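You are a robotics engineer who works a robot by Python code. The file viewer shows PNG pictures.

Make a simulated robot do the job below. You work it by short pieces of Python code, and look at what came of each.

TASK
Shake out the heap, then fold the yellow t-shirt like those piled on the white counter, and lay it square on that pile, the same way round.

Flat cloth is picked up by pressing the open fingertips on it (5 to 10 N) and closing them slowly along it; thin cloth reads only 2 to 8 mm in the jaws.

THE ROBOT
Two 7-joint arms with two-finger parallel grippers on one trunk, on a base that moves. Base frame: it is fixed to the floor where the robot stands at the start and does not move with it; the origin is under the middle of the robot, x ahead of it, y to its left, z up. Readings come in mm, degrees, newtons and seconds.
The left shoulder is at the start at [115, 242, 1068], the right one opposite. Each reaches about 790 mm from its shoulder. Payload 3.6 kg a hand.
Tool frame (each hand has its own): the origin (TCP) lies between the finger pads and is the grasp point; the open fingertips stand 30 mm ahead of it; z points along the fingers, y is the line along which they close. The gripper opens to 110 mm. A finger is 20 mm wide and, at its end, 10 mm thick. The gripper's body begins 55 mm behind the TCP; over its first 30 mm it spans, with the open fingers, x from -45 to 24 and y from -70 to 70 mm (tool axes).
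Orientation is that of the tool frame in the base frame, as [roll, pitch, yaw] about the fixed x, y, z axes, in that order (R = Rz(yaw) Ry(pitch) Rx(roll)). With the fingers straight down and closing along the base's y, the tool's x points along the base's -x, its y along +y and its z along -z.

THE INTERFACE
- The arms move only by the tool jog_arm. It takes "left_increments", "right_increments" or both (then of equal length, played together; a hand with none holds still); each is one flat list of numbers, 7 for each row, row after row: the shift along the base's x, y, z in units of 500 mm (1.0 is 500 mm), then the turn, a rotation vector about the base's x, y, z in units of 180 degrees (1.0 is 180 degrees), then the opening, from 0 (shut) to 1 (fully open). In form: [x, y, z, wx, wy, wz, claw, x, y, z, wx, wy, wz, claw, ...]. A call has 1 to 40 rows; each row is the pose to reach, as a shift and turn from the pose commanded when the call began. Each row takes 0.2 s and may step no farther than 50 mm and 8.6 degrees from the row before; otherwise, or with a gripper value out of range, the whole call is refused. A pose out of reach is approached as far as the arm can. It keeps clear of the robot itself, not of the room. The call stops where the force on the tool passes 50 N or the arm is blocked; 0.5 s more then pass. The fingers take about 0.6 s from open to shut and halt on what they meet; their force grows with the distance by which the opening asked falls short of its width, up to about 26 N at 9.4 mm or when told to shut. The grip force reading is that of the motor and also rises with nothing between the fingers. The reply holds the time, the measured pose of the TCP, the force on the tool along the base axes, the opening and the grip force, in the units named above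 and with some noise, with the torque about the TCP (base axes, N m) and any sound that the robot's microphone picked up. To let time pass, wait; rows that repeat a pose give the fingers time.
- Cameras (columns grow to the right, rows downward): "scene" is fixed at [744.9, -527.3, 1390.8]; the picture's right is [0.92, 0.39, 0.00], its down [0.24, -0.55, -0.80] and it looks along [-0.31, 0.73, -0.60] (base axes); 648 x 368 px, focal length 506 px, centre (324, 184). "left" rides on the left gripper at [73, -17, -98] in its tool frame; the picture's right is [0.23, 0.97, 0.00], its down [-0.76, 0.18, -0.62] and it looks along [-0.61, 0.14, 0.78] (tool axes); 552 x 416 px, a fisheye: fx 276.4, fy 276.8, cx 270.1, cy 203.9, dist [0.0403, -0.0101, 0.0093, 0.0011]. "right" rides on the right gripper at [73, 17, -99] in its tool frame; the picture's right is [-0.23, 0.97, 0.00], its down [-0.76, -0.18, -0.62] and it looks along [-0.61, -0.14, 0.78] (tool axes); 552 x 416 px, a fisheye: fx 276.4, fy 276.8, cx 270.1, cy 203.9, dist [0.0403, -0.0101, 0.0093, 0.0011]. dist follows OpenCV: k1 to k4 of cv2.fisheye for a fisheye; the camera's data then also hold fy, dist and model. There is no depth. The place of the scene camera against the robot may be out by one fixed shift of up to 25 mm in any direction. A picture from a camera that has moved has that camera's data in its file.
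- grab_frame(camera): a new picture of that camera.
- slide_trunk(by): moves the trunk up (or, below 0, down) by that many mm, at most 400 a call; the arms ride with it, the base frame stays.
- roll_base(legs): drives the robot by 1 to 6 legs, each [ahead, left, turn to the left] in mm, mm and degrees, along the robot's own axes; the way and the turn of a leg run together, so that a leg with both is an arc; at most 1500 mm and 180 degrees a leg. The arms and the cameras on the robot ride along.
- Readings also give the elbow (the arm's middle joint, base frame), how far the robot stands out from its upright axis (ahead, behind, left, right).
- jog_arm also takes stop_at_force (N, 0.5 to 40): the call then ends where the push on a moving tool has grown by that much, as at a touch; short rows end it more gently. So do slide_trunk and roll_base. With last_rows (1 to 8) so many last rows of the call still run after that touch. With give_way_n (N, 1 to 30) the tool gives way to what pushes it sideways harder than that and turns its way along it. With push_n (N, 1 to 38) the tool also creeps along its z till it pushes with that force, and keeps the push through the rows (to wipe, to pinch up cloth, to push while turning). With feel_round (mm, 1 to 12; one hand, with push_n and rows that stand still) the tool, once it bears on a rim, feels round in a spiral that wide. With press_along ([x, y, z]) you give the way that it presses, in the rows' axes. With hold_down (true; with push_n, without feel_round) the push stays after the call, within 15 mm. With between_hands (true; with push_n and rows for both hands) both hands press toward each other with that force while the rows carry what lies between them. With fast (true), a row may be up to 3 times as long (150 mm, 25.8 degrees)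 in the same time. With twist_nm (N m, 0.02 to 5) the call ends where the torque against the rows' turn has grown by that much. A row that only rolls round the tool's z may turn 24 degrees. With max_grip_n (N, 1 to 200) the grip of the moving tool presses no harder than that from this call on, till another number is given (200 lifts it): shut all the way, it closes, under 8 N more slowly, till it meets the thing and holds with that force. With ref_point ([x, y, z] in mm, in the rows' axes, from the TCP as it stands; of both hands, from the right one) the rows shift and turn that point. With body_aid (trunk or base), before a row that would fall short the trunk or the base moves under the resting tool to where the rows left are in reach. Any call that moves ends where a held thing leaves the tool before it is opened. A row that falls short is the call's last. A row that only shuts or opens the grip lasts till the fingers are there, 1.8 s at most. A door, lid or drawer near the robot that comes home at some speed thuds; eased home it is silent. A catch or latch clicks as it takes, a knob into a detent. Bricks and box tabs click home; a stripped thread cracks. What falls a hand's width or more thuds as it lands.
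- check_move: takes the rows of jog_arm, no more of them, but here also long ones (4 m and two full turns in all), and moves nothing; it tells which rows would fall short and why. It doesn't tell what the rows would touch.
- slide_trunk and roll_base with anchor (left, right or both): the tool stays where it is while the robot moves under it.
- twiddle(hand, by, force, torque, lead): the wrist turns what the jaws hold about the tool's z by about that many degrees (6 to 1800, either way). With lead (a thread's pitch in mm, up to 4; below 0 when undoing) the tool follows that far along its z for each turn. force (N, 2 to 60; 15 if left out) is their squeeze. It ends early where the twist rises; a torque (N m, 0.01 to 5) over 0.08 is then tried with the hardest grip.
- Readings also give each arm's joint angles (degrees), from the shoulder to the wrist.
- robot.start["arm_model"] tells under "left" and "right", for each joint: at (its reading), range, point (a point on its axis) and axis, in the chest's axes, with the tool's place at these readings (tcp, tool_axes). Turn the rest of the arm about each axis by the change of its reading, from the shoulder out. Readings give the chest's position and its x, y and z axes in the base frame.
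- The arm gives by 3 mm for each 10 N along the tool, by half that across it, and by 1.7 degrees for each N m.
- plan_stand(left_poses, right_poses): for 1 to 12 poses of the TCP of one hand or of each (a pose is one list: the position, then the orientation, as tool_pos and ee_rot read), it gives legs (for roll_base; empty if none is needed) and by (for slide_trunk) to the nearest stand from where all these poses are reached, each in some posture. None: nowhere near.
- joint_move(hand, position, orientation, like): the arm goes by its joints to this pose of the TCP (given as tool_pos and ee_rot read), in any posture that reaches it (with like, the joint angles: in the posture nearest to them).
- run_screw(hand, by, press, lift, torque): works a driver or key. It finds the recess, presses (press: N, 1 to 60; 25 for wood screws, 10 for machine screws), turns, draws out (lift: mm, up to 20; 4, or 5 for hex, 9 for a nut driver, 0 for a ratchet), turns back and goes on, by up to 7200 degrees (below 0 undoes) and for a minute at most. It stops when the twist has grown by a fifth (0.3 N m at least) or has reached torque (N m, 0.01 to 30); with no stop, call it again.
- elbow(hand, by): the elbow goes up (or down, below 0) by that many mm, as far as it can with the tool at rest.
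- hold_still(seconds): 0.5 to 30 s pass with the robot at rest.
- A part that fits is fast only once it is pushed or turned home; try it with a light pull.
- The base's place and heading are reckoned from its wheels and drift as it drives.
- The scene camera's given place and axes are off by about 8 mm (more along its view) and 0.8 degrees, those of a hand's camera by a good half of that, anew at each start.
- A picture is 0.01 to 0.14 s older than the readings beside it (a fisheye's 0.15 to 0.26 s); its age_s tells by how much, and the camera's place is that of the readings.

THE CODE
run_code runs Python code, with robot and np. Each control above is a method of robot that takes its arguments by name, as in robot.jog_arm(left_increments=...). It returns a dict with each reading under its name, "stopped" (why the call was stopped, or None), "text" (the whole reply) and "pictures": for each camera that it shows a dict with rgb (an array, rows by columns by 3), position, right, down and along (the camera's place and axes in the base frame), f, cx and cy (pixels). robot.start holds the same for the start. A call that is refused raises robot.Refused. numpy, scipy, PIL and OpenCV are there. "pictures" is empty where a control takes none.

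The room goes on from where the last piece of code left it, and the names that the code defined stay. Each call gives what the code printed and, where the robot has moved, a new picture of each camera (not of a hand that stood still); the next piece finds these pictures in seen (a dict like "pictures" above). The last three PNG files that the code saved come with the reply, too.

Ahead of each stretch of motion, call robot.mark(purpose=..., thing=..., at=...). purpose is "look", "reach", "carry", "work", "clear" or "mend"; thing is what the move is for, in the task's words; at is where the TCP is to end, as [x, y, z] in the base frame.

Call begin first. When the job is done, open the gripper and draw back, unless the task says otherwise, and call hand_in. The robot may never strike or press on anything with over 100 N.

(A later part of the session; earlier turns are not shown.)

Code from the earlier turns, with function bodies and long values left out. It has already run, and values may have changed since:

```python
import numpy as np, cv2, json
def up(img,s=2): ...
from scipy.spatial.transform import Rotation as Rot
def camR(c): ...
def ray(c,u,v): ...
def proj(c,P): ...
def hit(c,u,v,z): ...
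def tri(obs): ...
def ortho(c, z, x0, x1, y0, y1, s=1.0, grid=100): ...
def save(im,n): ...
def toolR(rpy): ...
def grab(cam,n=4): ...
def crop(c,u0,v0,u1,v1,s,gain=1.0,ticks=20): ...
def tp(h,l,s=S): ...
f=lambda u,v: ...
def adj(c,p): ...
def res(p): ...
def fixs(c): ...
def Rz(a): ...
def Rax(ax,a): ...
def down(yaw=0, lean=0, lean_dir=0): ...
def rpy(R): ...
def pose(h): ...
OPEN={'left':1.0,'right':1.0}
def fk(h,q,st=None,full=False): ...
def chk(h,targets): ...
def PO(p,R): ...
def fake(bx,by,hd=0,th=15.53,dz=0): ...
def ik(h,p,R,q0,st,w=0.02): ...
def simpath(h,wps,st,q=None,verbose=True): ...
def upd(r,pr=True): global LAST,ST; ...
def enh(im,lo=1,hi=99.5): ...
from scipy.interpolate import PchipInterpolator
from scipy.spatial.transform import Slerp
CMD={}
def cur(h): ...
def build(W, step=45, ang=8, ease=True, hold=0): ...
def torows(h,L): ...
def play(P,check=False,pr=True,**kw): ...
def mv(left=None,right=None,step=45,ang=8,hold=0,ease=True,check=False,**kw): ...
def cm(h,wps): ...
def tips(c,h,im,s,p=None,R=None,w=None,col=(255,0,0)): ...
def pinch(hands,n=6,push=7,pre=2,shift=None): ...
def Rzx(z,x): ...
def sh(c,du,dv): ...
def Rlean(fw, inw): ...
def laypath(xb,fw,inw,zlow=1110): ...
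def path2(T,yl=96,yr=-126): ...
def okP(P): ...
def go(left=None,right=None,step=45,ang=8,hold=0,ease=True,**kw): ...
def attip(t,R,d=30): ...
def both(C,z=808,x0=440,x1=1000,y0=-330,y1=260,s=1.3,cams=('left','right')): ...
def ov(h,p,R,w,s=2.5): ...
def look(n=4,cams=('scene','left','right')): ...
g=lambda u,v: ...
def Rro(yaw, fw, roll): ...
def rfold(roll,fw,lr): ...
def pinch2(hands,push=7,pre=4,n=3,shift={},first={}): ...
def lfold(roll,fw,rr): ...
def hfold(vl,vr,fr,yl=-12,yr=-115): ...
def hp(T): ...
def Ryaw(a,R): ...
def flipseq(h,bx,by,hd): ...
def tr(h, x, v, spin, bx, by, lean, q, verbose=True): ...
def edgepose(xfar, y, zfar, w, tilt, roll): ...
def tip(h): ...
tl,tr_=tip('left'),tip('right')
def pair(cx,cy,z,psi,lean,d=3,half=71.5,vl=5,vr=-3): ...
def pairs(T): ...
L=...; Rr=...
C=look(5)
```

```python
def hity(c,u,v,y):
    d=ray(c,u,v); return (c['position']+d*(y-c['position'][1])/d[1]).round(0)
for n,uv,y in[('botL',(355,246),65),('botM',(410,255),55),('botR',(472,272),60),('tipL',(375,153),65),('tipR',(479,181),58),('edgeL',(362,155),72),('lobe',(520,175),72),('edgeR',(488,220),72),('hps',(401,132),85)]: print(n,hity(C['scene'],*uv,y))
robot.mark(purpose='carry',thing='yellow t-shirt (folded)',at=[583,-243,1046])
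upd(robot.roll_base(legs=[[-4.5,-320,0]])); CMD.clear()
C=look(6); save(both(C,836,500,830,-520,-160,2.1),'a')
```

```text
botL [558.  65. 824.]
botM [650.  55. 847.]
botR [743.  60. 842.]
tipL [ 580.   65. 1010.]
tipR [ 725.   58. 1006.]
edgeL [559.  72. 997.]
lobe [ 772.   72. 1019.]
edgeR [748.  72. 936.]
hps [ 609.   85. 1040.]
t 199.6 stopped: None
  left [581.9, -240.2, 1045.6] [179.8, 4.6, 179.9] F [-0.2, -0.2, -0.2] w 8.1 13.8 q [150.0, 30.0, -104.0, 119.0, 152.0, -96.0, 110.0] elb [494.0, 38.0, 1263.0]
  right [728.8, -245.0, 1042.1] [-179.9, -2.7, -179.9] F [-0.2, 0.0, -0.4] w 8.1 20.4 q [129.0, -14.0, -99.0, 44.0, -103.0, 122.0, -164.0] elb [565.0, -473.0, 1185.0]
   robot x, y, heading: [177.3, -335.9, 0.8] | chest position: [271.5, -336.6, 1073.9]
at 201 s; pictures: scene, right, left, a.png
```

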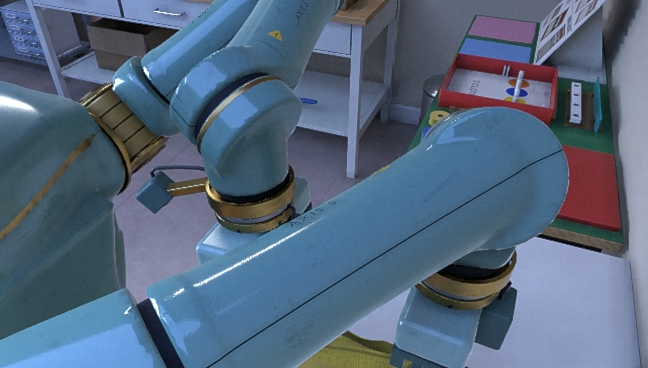

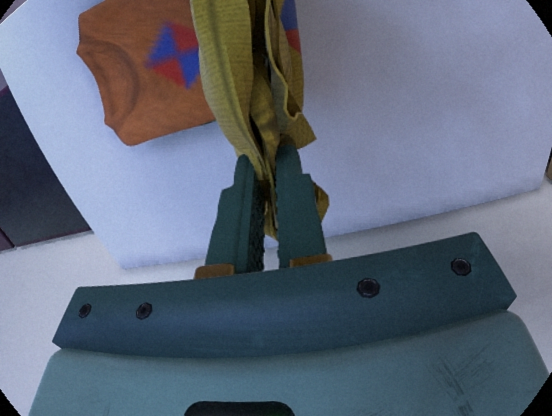

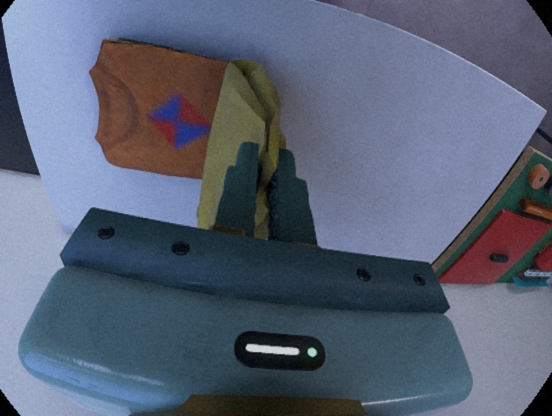

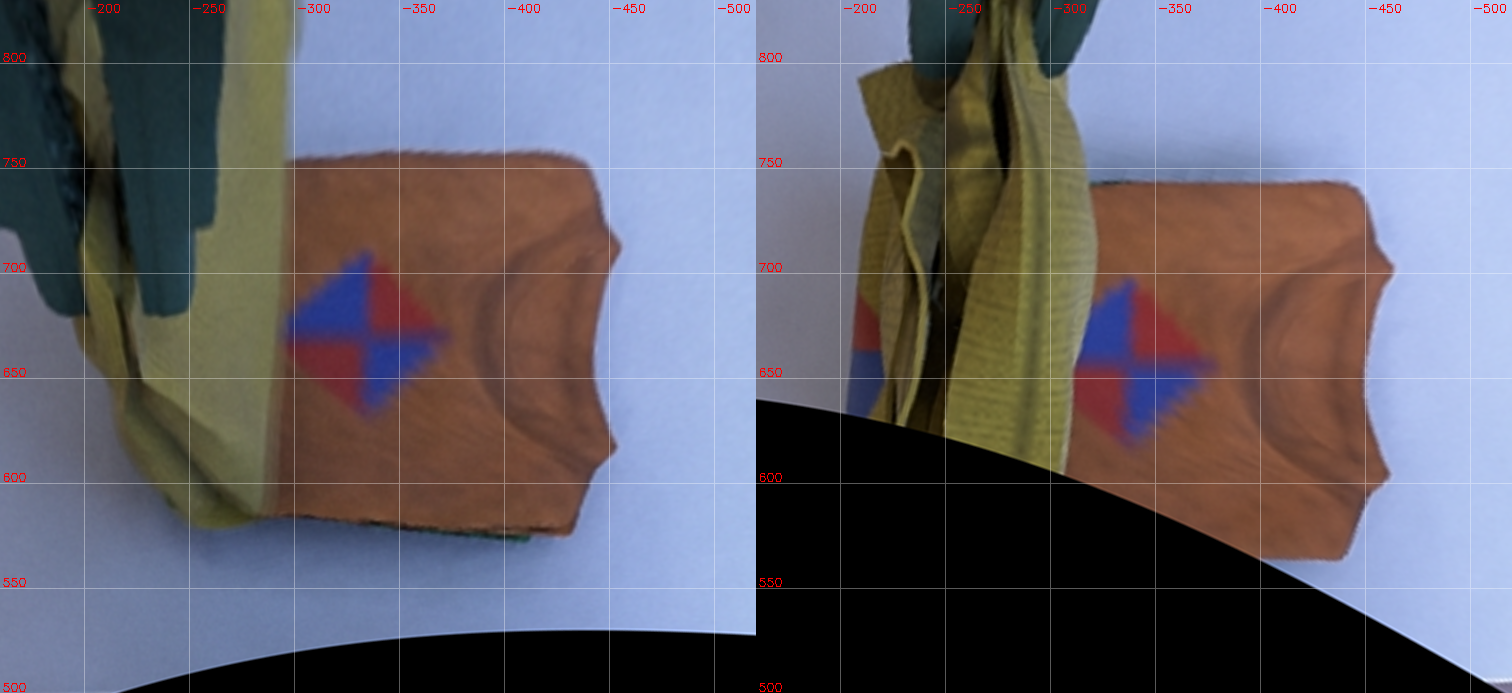

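```python
cl=dict(C['left']); cl['position']=cl['position']+[1.3,317.6,0]
print('near bottom corner',tri([(cl,232,60),(C['scene'],355,246)]))
print('left tip check',tri([(cl,*proj(C['left'],tip('left'))),(C['scene'],375,153)]),tip('left'),tip('right'))
for n,a,b in[('hps near',(90,73),(76,50)),('hps far',(95,138),(105,124)),('print',(180,122),(176,56))]:
    print(n,tri([(C['left'],*a),(C['right'],*b)]),hit(C['left'],*a,832).round(0),hit(C['right'],*b,832).round(0))
save(np.hstack([crop(C['left'],70,20,300,200,3,1.3),crop(C['right'],60,0,290,180,3,1.3)]),'a')
```

```text
near bottom corner (array([572.4,  37.4, 855.6]), [6.1, 6.1])
left tip check (array([ 583. ,   74.3, 1009.6]), [6.6, 6.6]) [ 584.30613218 -240.0994798  1015.69681583] [ 727.38690217 -245.05482625 1012.13334939]
hps near (array([ 607.2, -433.7,  867.4]), [2.3, 2.3]) [ 620. -454.  832.] [ 601. -463.  832.]
hps far (array([ 700.4, -444.3,  856.7]), [2.6, 2.6]) [ 716. -457.  832.] [ 704. -466.  832.]
print (array([ 657.7, -327.5,  859.4]), [3.1, 3.1]) [ 672. -331.  832.] [ 658. -341.  832.]
at 201 s; pictures: a.png
```

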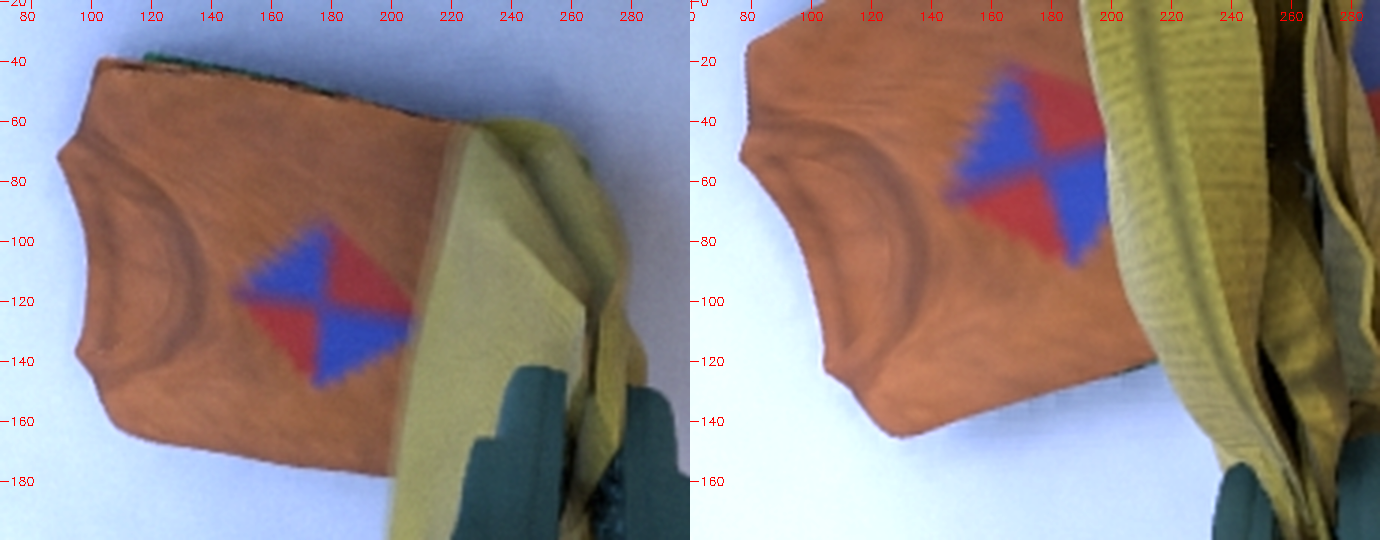

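```python
L,Rr=pairs([(652,-232,1008,90,18,2.5)])
robot.mark(purpose='carry',thing='yellow t-shirt (folded, onto the pile)',at=L[-1][0].tolist())
go(L,Rr,step=10,ang=4)
C=look(5); save(both(C,842,500,830,-480,-140,2.1),'a'); save(np.hstack([crop(C['left'],130,0,360,230,3,1.4),crop(C['right'],130,0,360,230,3,1.4)]),'b')
```

```text
t 203.1 stopped: None
  left [578.1, -238.8, 1038.3] [162.2, 5.0, 179.9] F [0.1, 0.0, -0.1] w 8.1 13.5 q [155.0, 17.0, -111.0, 115.0, 159.0, -106.0, 116.0] elb [491.0, -27.0, 1296.0]
  right [724.6, -243.5, 1035.9] [162.1, -3.0, -179.9] F [-0.2, -0.5, -0.1] w 7.9 19.6 q [121.0, 0.0, -85.0, 64.0, -101.0, 104.0, -145.0] elb [593.0, -548.0, 1155.0]
   left joints allow a turn about the tool's z of: [310.0, -70.0] | right joints allow a turn about the tool's z of: [340.0, -20.0] | robot x, y, heading: [177.3, -335.9, 0.8] | chest position: [271.5, -336.8, 1073.9]
at 203 s; pictures: scene, right, left, a.png, b.png
```

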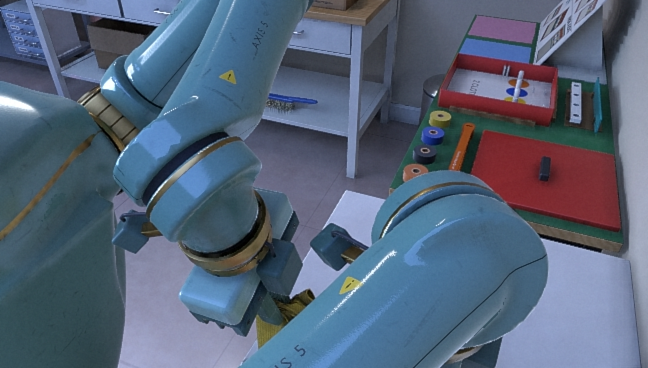

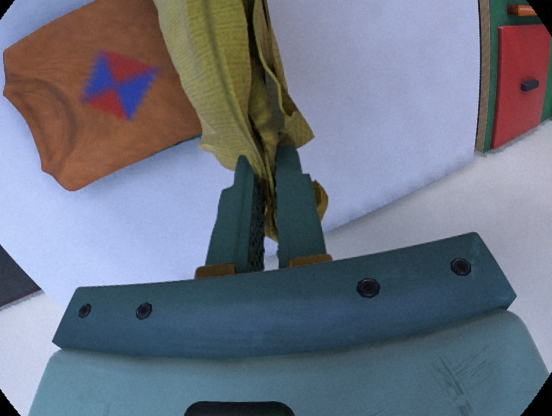

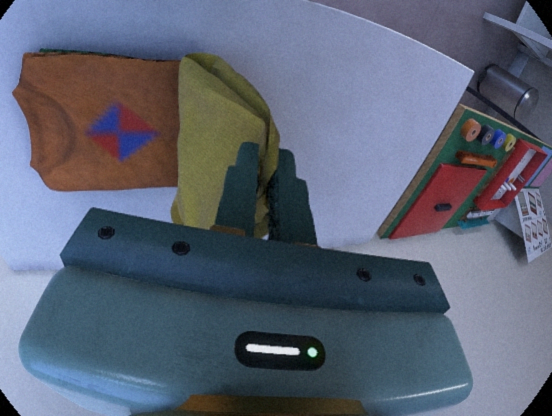

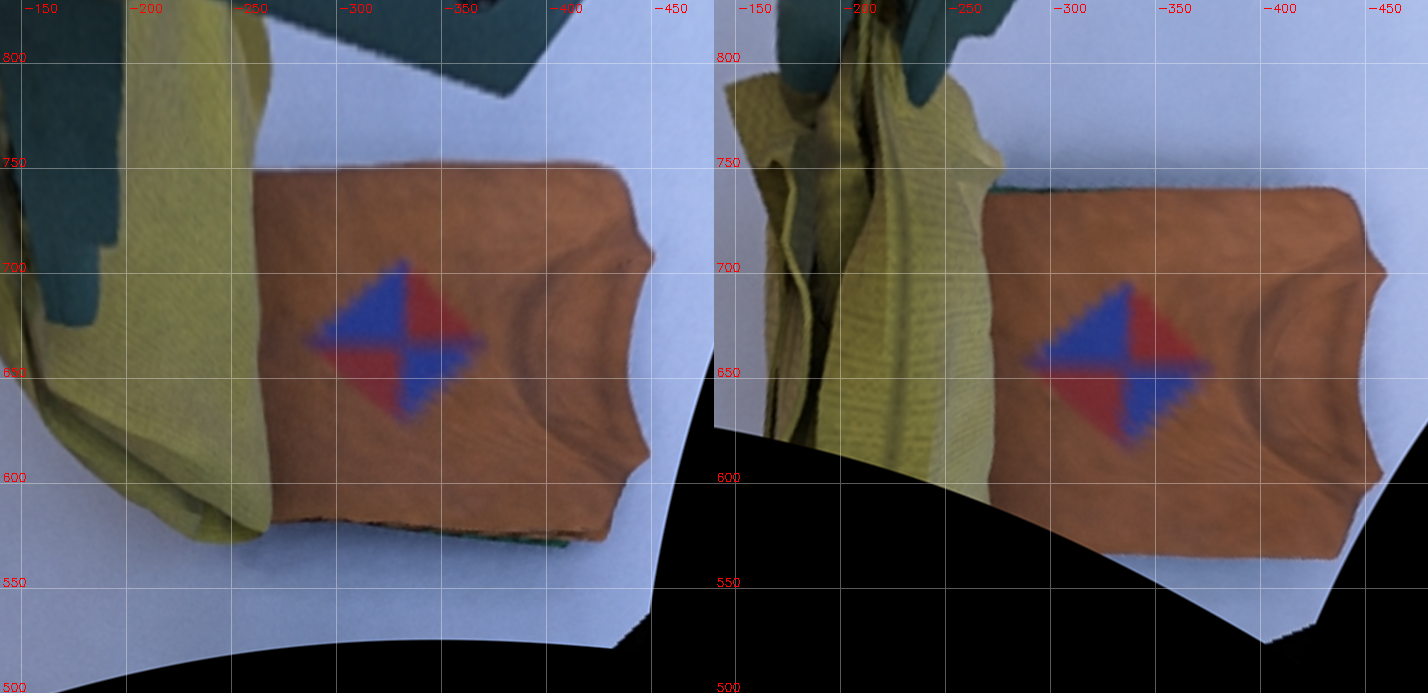

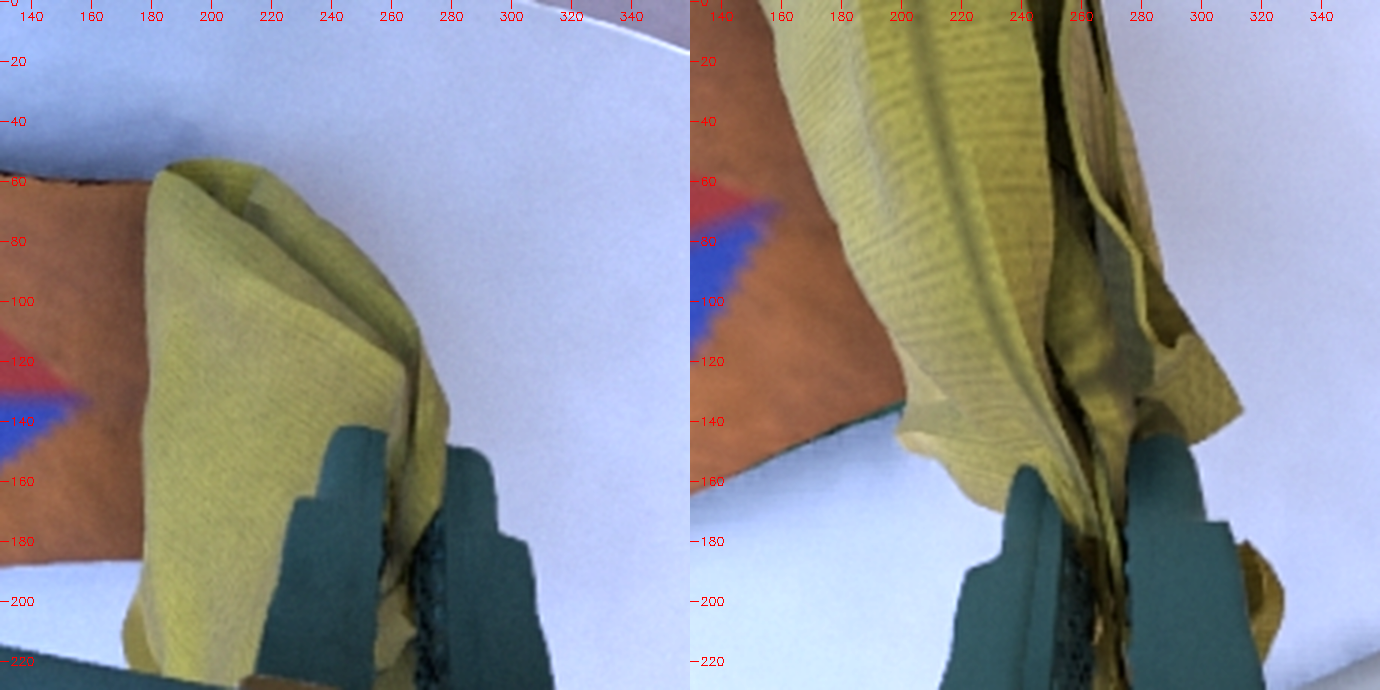

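```python
for le in(34,30,27,24,20):
    L,Rr=pairs([(653,-230,998,90,18,2.5),(653,-284,991,90,20,2.5),(653,-335,966,90,min(le,24),2.5),(652.5,-375,926,90,le,2.5),(652,-397,885,90,le,2.5),(652,-404,858,90,le,2.5)])
    ok,t=okP(build({'left':L,'right':Rr},18,5)); print(le,t[:140])
    if ok: break
robot.mark(purpose='carry',thing='yellow t-shirt (folded, onto the pile)',at=L[-1][0].tolist())
if ok:
    go(L,Rr,step=18,ang=5)
    C=look(5); save(both(C,858,500,830,-520,-180,2.1),'a')
```

```text
34 left hand would fall short: row 11 (row 11: joint 5 at its end (1 is at the shoulder); short by 8.0 mm and 2.0 degrees; another posture of t
30 every row is in reach
t 206.9 stopped: None
  left [577.6, -417.2, 887.0] [149.9, 5.1, 180.0] F [1.1, -0.2, 5.1] w 8.6 14.5 q [124.0, -23.0, -110.0, 79.0, 153.0, -122.0, 137.0] elb [553.0, -240.0, 1149.0]
  right [724.2, -422.8, 884.4] [149.8, -2.7, -179.9] F [0.4, -1.0, 5.2] w 8.1 20.0 q [97.0, 39.0, -82.0, 96.0, -101.0, 82.0, -148.0] elb [555.0, -747.0, 1036.0]
   left joints allow a turn about the tool's z of: [340.0, -30.0] | right joints allow a turn about the tool's z of: [350.0, -20.0] | robot x, y, heading: [177.3, -336.0, 0.8] | chest position: [270.8, -337.2, 1074.8]
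at 209 s; pictures: scene, right, left, a.png
```

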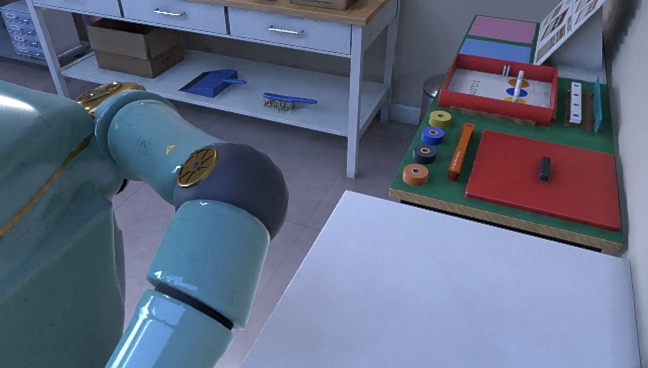

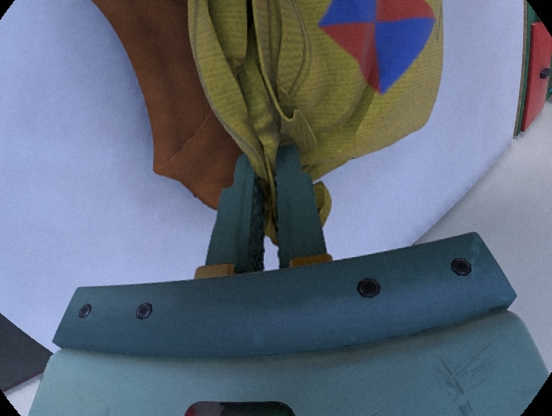

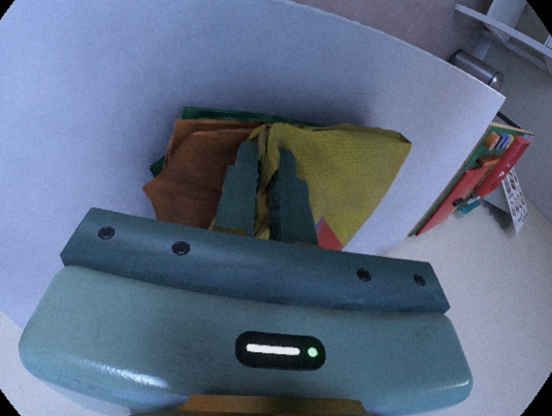

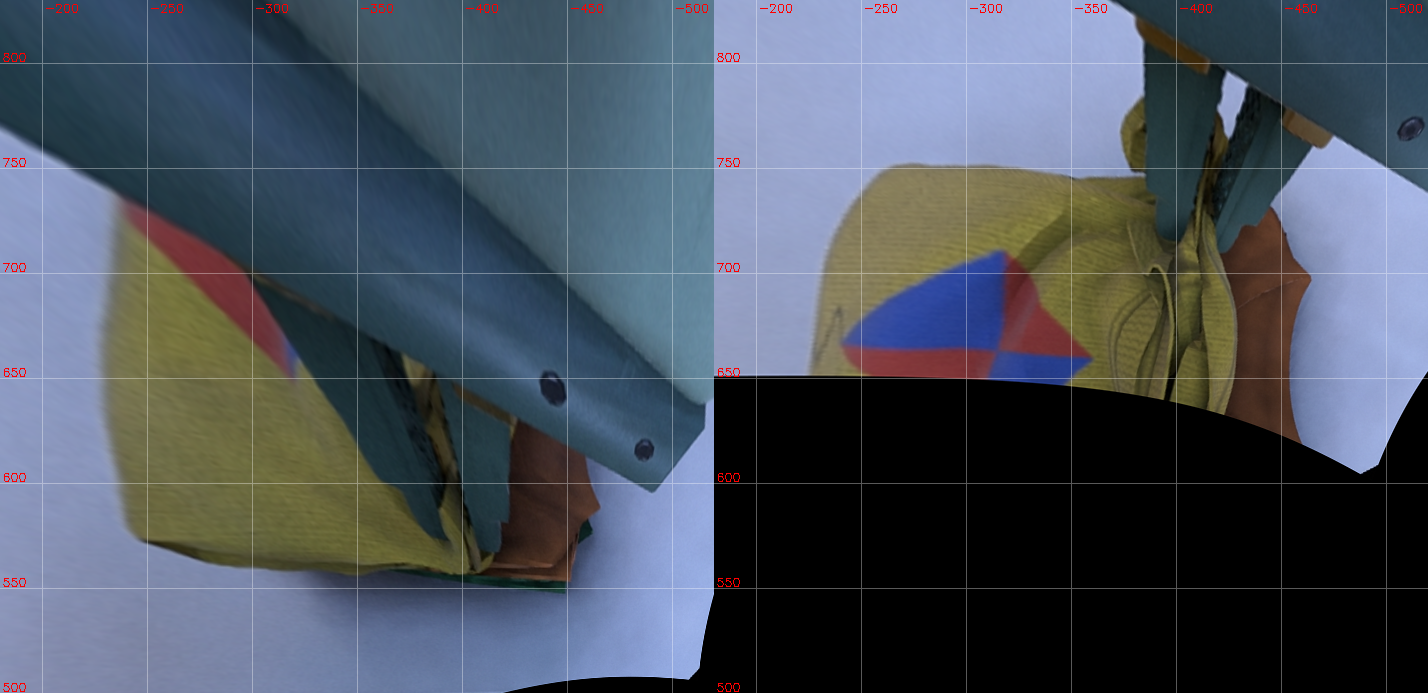

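```python
import inspect
C=look(4)
save(np.hstack([up(C['left']['rgb'],1.6),up(C['right']['rgb'],1.6)]),'a.png')
save(both(C,850,480,860,-560,-160,1.8),'b.png')
save(up(C['scene']['rgb'],1.5),'c.png')
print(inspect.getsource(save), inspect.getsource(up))
```

```text
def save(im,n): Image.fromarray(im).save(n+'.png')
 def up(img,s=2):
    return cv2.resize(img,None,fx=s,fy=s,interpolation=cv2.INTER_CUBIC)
at 215 s; pictures: a.png.png, b.png.png, c.png.png
```

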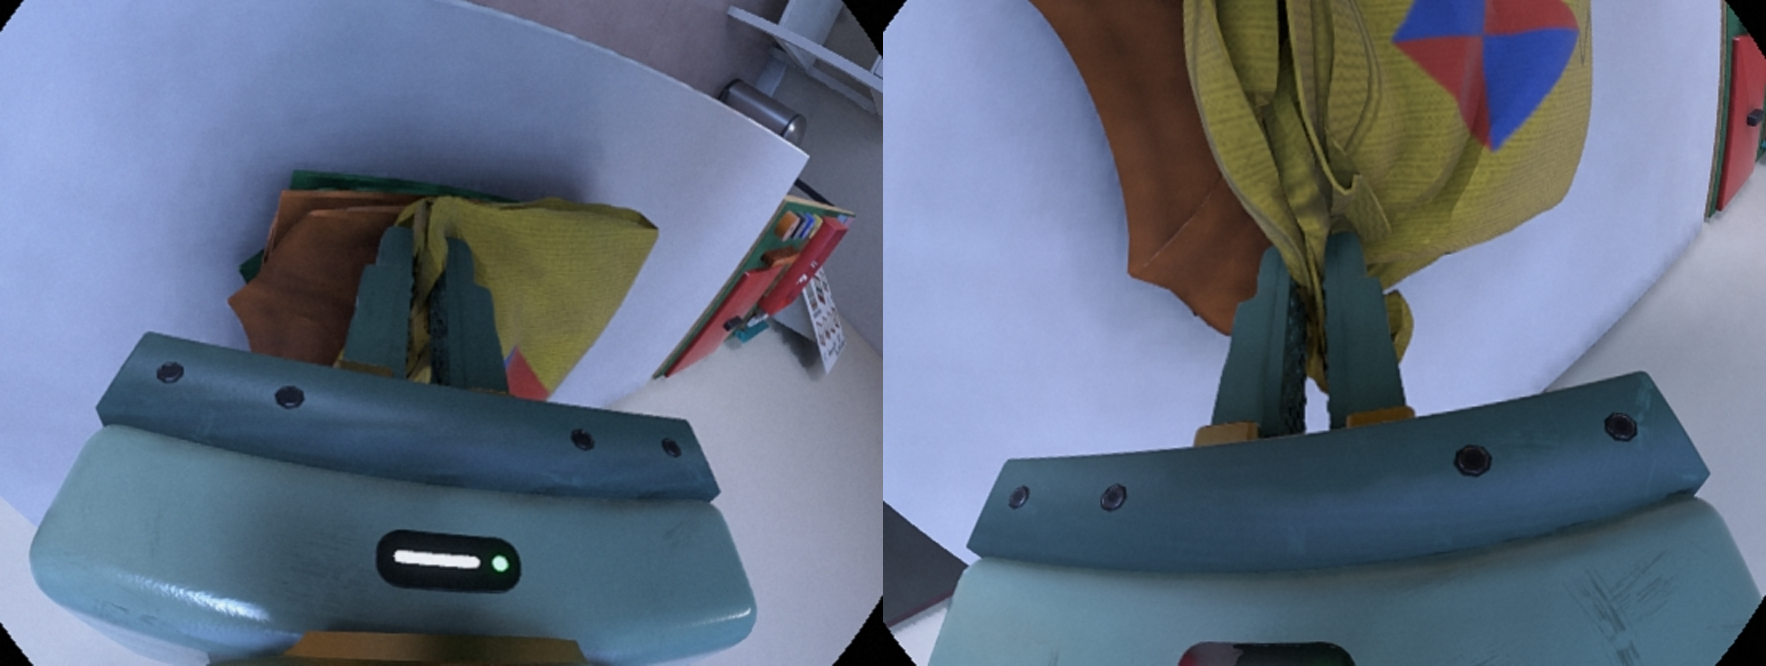

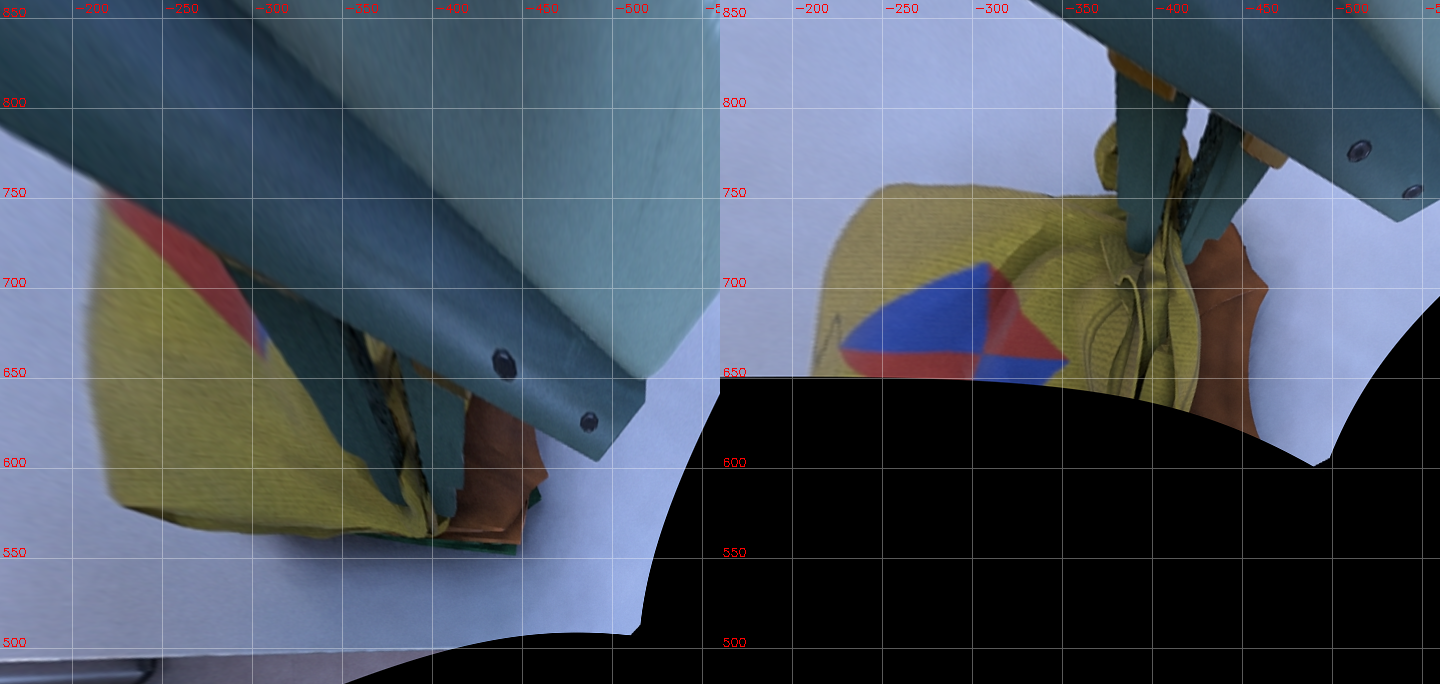

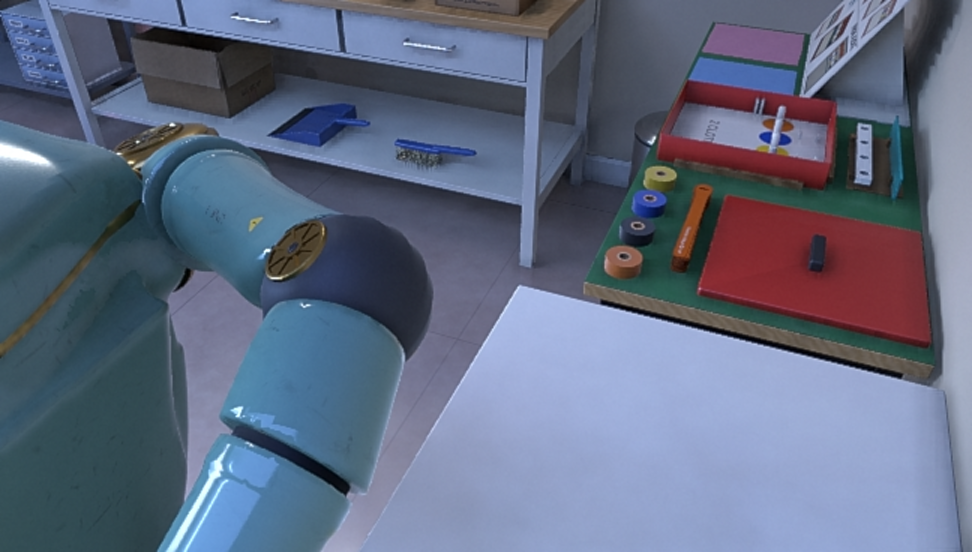

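```python
def Rl(lean,v): return Rz(90)@Rro(-90,lean,v)
tl,tr=tip('left'),tip('right'); print(tl,tr)
W={}
for h,t,v,xe in(('left',tl,5,600),('right',tr,-3,745)):
    R0=cur(h)[1]
    W[h]=[(attip(t+[0,-22,7],Rl(25,v)),Rl(25,v),0.25),
          (attip(t+[0,-48,9],Rl(18,v)),Rl(18,v),0.25),
          (attip(t+[0,-66,40],Rl(10,v)),Rl(10,v),0.25),
          (np.array([xe,-440,1010.]),Rl(0,0),0.25)]
P=build(W,step=22,ang=6); print(len(P['left']),okP(P))
```

```text
[ 580.5 -401.5  859.5] [ 723.5 -406.5  856.5]
10 (True, 'every row is in reach')
at 218 s; pictures: scene
```

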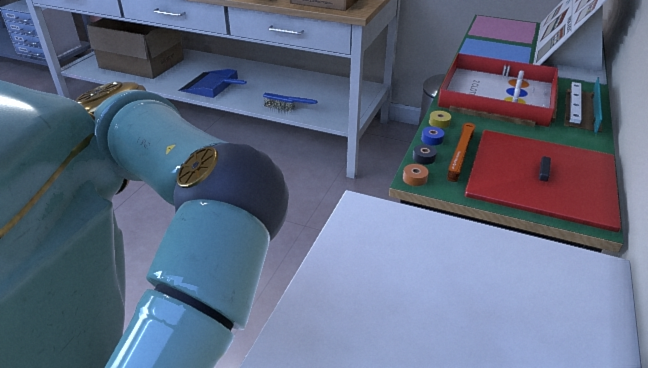

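```python
robot.mark(purpose='clear',thing='yellow t-shirt',at=[580,-465,930])
P0={h:[(cur(h)[0]+[0,-1,2],cur(h)[1],0.25),(cur(h)[0]+[0,-2,4],cur(h)[1],0.25),(cur(h)[0]+[0,-4,5],cur(h)[1],0.25)] for h in('left','right')}
# rows: opening, then the sweep in one call
sv=(dict(CMD),dict(OPEN))
W3={h:W[h][:3] for h in W}
rows={}
for h in W3:
    p,R=P0[h][-1][:2]
    ks=[(p,R)]+[(w[0],w[1]) for w in W3[h]]
    T=[0,1,2,3.2]; fp=PchipInterpolator(T,np.array([k[0] for k in ks])); fr=Slerp(T,Rot.from_matrix([k[1] for k in ks]))
    rows[h]=P0[h]+[(fp(t),fr(t).as_matrix(),0.25) for t in [.4,.8,1.2,1.6,2.0,2.4,2.8,3.2]]
print(okP(rows))
r=play(rows)
C=look(3,('left','right'))
save(np.hstack([up(C['left']['rgb'],1.6),up(C['right']['rgb'],1.6)]),'a')
save(both(C,850,480,860,-560,-160,1.8),'b')
```

```text
(True, 'every row is in reach')
t 221.9 stopped: None
  left [578.2, -472.4, 928.6] [169.8, 4.9, 179.8] F [-0.2, 0.2, 0.2] w 27.5 0.1 q [122.0, -19.0, -96.0, 80.0, 141.0, -113.0, 134.0] elb [564.0, -218.0, 1147.0]
  right [725.1, -478.1, 926.7] [169.7, -2.8, 179.8] F [0.0, -0.3, 0.1] w 27.3 0.1 q [113.0, 38.0, -92.0, 96.0, -108.0, 102.0, -153.0] elb [559.0, -742.0, 1103.0]
   left joints allow a turn about the tool's z of: [340.0, -60.0] | right joints allow a turn about the tool's z of: [350.0, -20.0] | robot x, y, heading: [177.3, -335.9, 0.8] | chest position: [271.8, -336.9, 1073.7]
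at 222 s; pictures: scene, right, left, a.png, b.png
```

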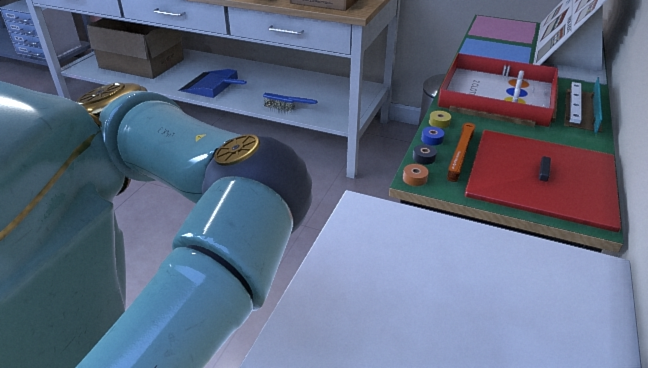

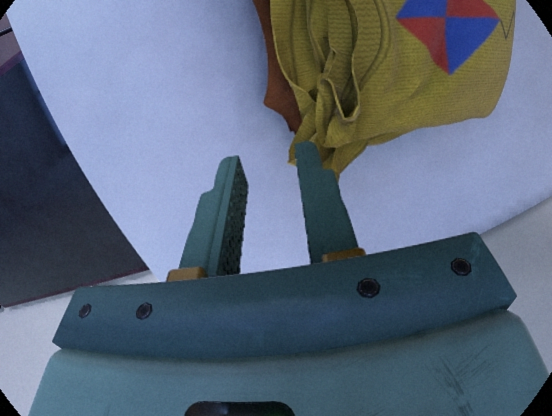

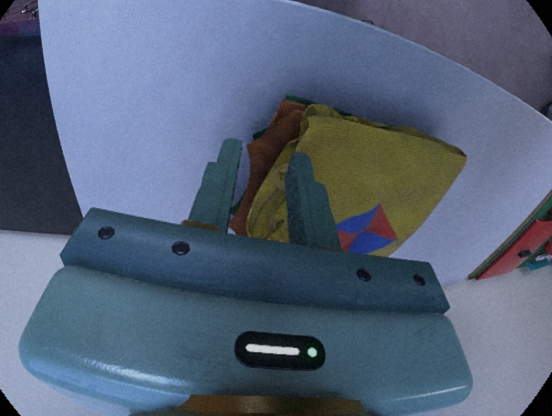

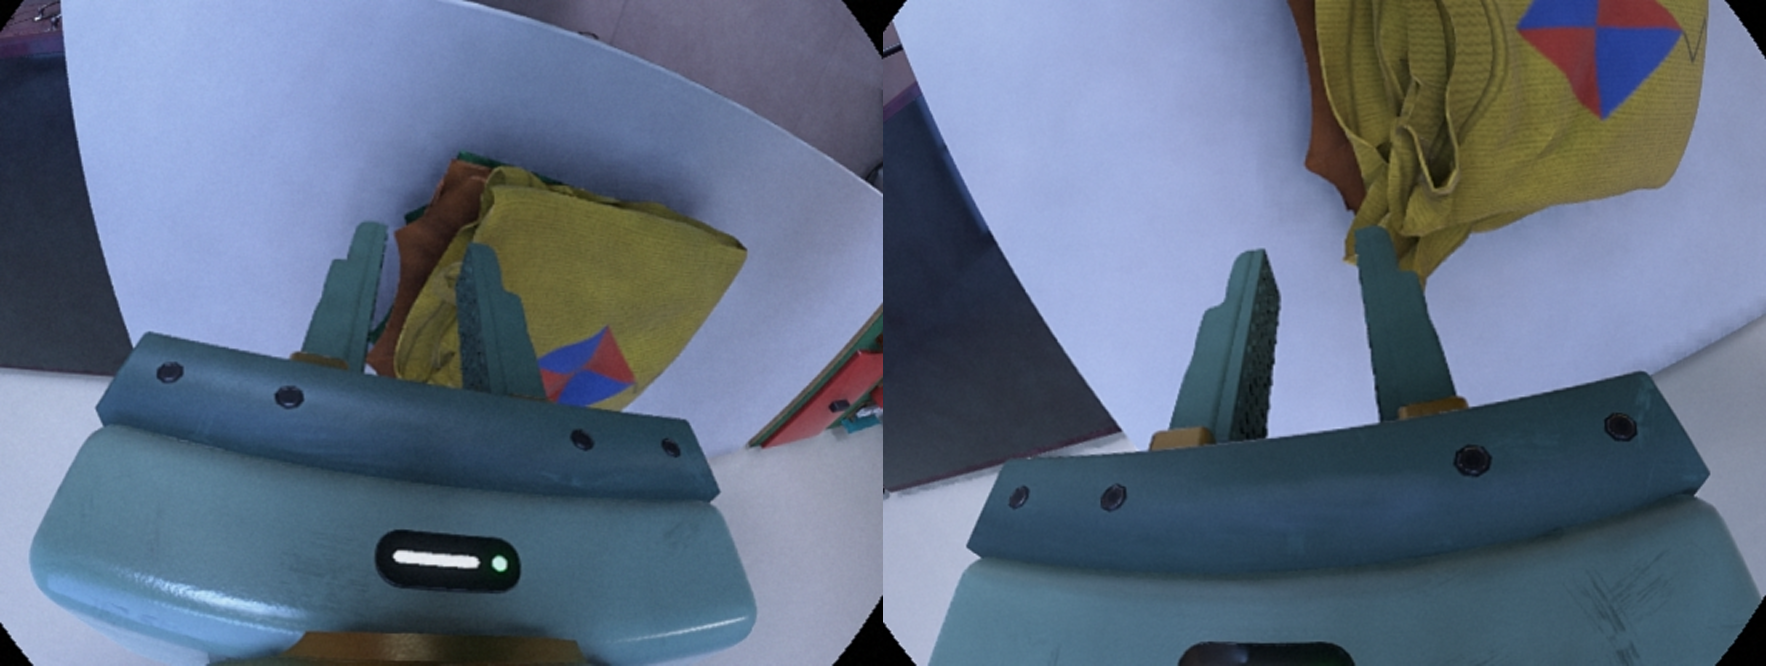

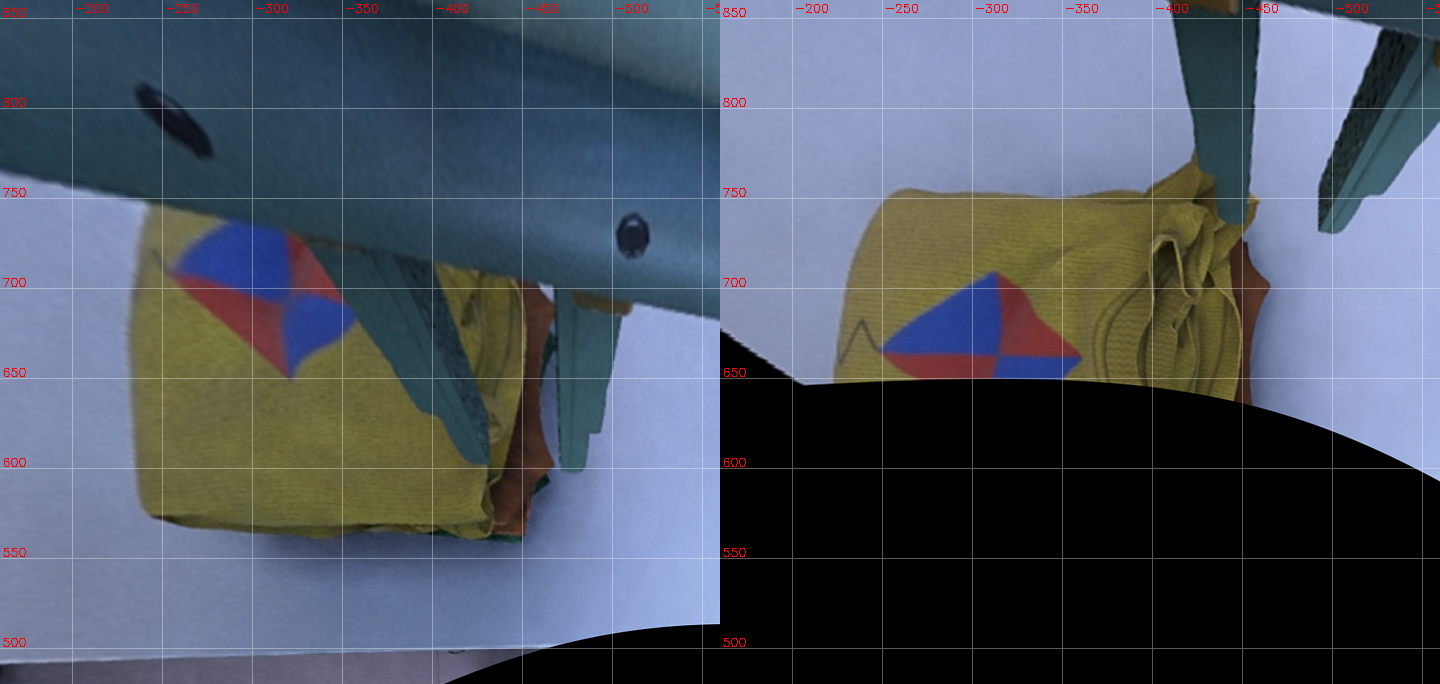

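```python
robot.mark(purpose='clear',thing='yellow t-shirt',at=[600,-400,1010])
r=go(left=[([600,-400,1020],Rro(0,-8,0),0.6)],right=[([770,-420,1000],Rro(0,-20,0),0.6)],step=40)
C=look(4,('left','right'))
save(np.hstack([up(C['left']['rgb'],1.6),up(C['right']['rgb'],1.6)]),'a')
save(both(C,850,500,840,-520,-160,2.2),'b')
```

```text
NOT MOVED: right hand would fall short: row 3, 4 (row 3: joint 7 at its end (1 is at the shoulder); short by 13.0 mm and 3.0 degrees; the last pose is in reach with the trunk moved by -50.0 mm; with body_aid the robot looks for a place from which the rows are in reach)
at 222 s; pictures: scene, a.png, b.png
```

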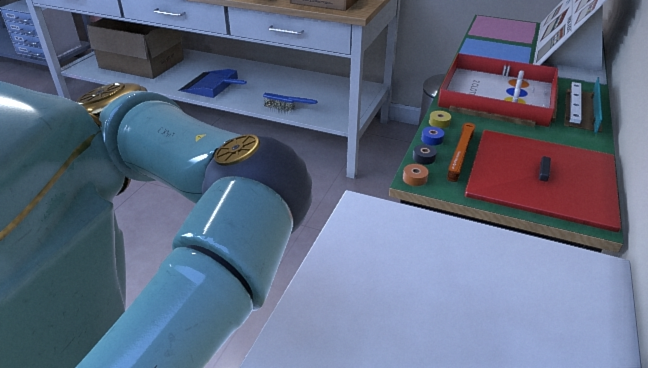

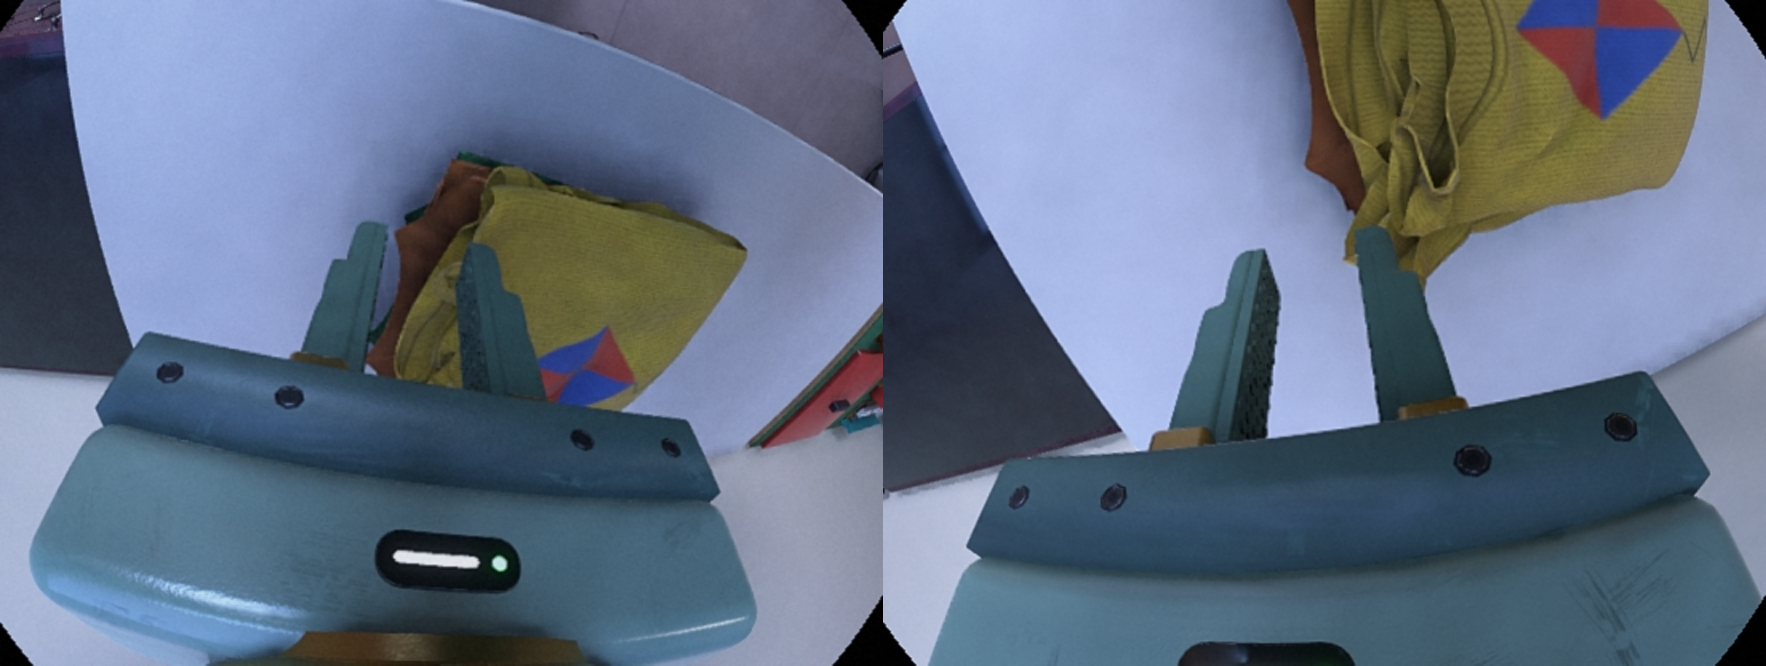

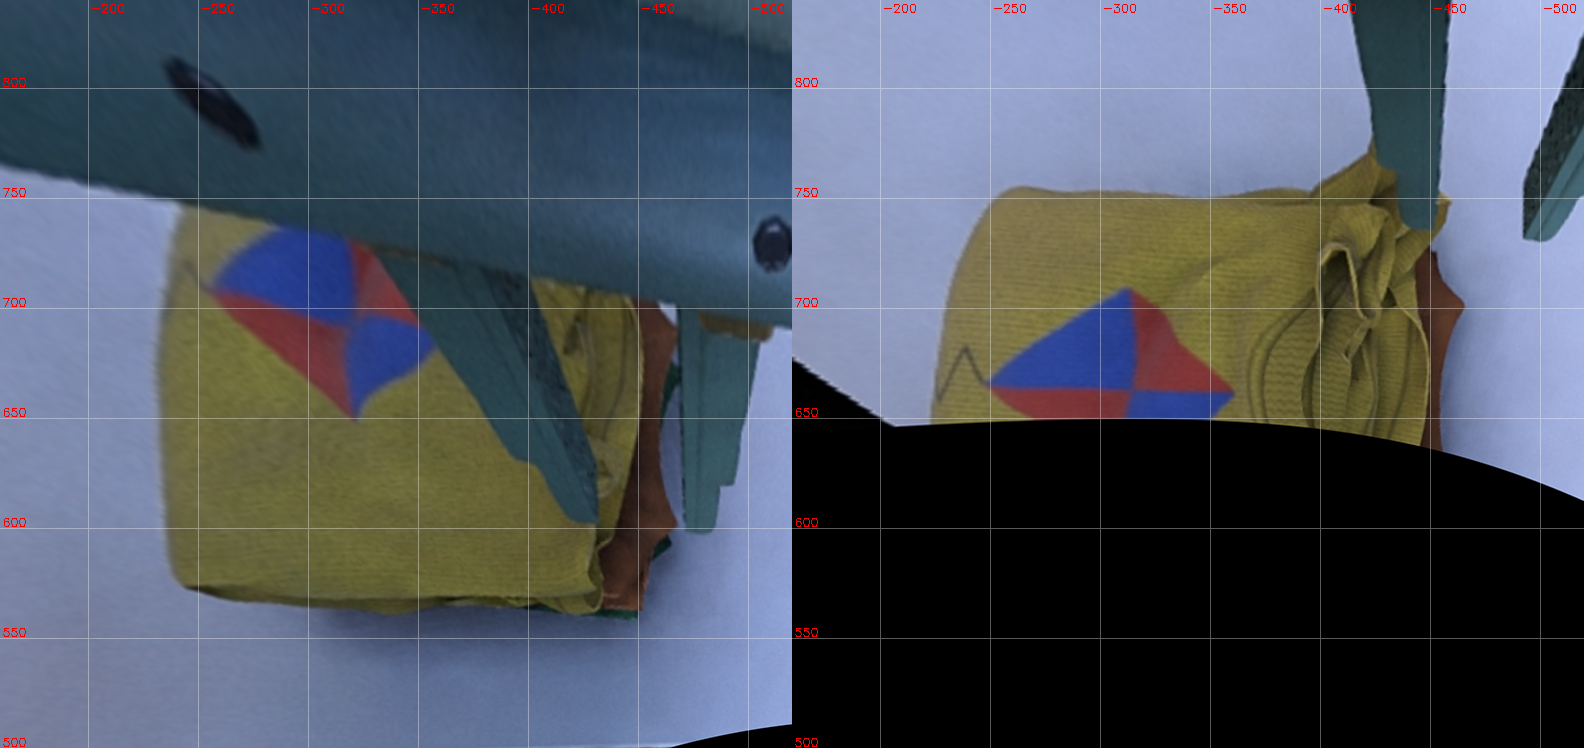

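```python
for yaw in (0,20,-20):
  for fw in (0,-10,-18):
    P=build({'left':[([600,-400,1020],Rro(0,-5,0),0.6)],'right':[([765,-440,1010],Rro(yaw,fw,0),0.6)]},40,8)
    print(yaw,fw,okP(P)[1][:150])
```

```text
0 0 every row is in reach
0 -10 every row is in reach
0 -18 right hand would fall short: row 3, 4 (row 3: joint 7 at its end (1 is at the shoulder); short by 10.0 mm and 2.0 degrees; another posture of the arm 
20 0 right hand would fall short: row 3, 4 (row 3: joint 7 at its end (1 is at the shoulder); short by 8.0 mm and 2.0 degrees; another posture of the arm r
20 -10 right hand would fall short: row 3, 4 (row 3: joint 7 at its end (1 is at the shoulder); short by 28.0 mm and 7.0 degrees; another posture of the arm 
20 -18 right hand would fall short: row 3, 4, 5 (row 3: joint 7 at its end (1 is at the shoulder); short by 17.0 mm and 4.0 degrees; the last pose is in reac
-20 0 every row is in reach
-20 -10 every row is in reach
-20 -18 every row is in reach
at 222 s; pictures: scene
```

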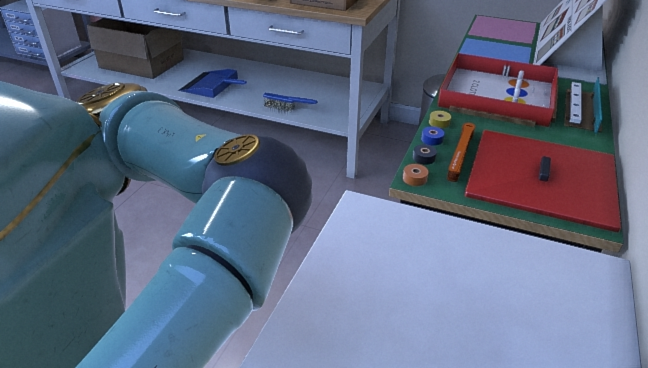

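```python
robot.mark(purpose='clear',thing='yellow t-shirt',at=[600,-400,1020])
r=go(left=[([600,-400,1020],Rro(0,-5,0),0.6)],right=[([765,-440,1000],Rro(-20,-16,0),0.6)],step=40)
C=look(4,('left','right'))
save(np.hstack([up(C['left']['rgb'],1.6),up(C['right']['rgb'],1.6)]),'a')
save(both(C,855,500,840,-520,-160,2.2),'b')
```

```text
t 223.5 stopped: None
  left [600.0, -399.5, 1019.7] [179.8, -4.9, 179.9] F [-0.2, -0.3, -0.1] w 66.4 0.0 q [126.0, 1.0, -86.0, 89.0, 154.0, -116.0, 128.0] elb [580.0, -115.0, 1177.0]
  right [765.4, -440.4, 1000.9] [-174.6, -15.1, 159.4] F [0.4, -0.3, 0.3] w 66.0 0.1 q [125.0, 13.0, -105.0, 58.0, -104.0, 130.0, -162.0] elb [589.0, -618.0, 1165.0]
   left joints allow a turn about the tool's z of: [330.0, -60.0] | right joints allow a turn about the tool's z of: [350.0, -10.0] | robot x, y, heading: [177.2, -336.0, 0.8] | chest position: [271.8, -336.9, 1073.8]
at 223 s; pictures: scene, right, left, a.png, b.png
```

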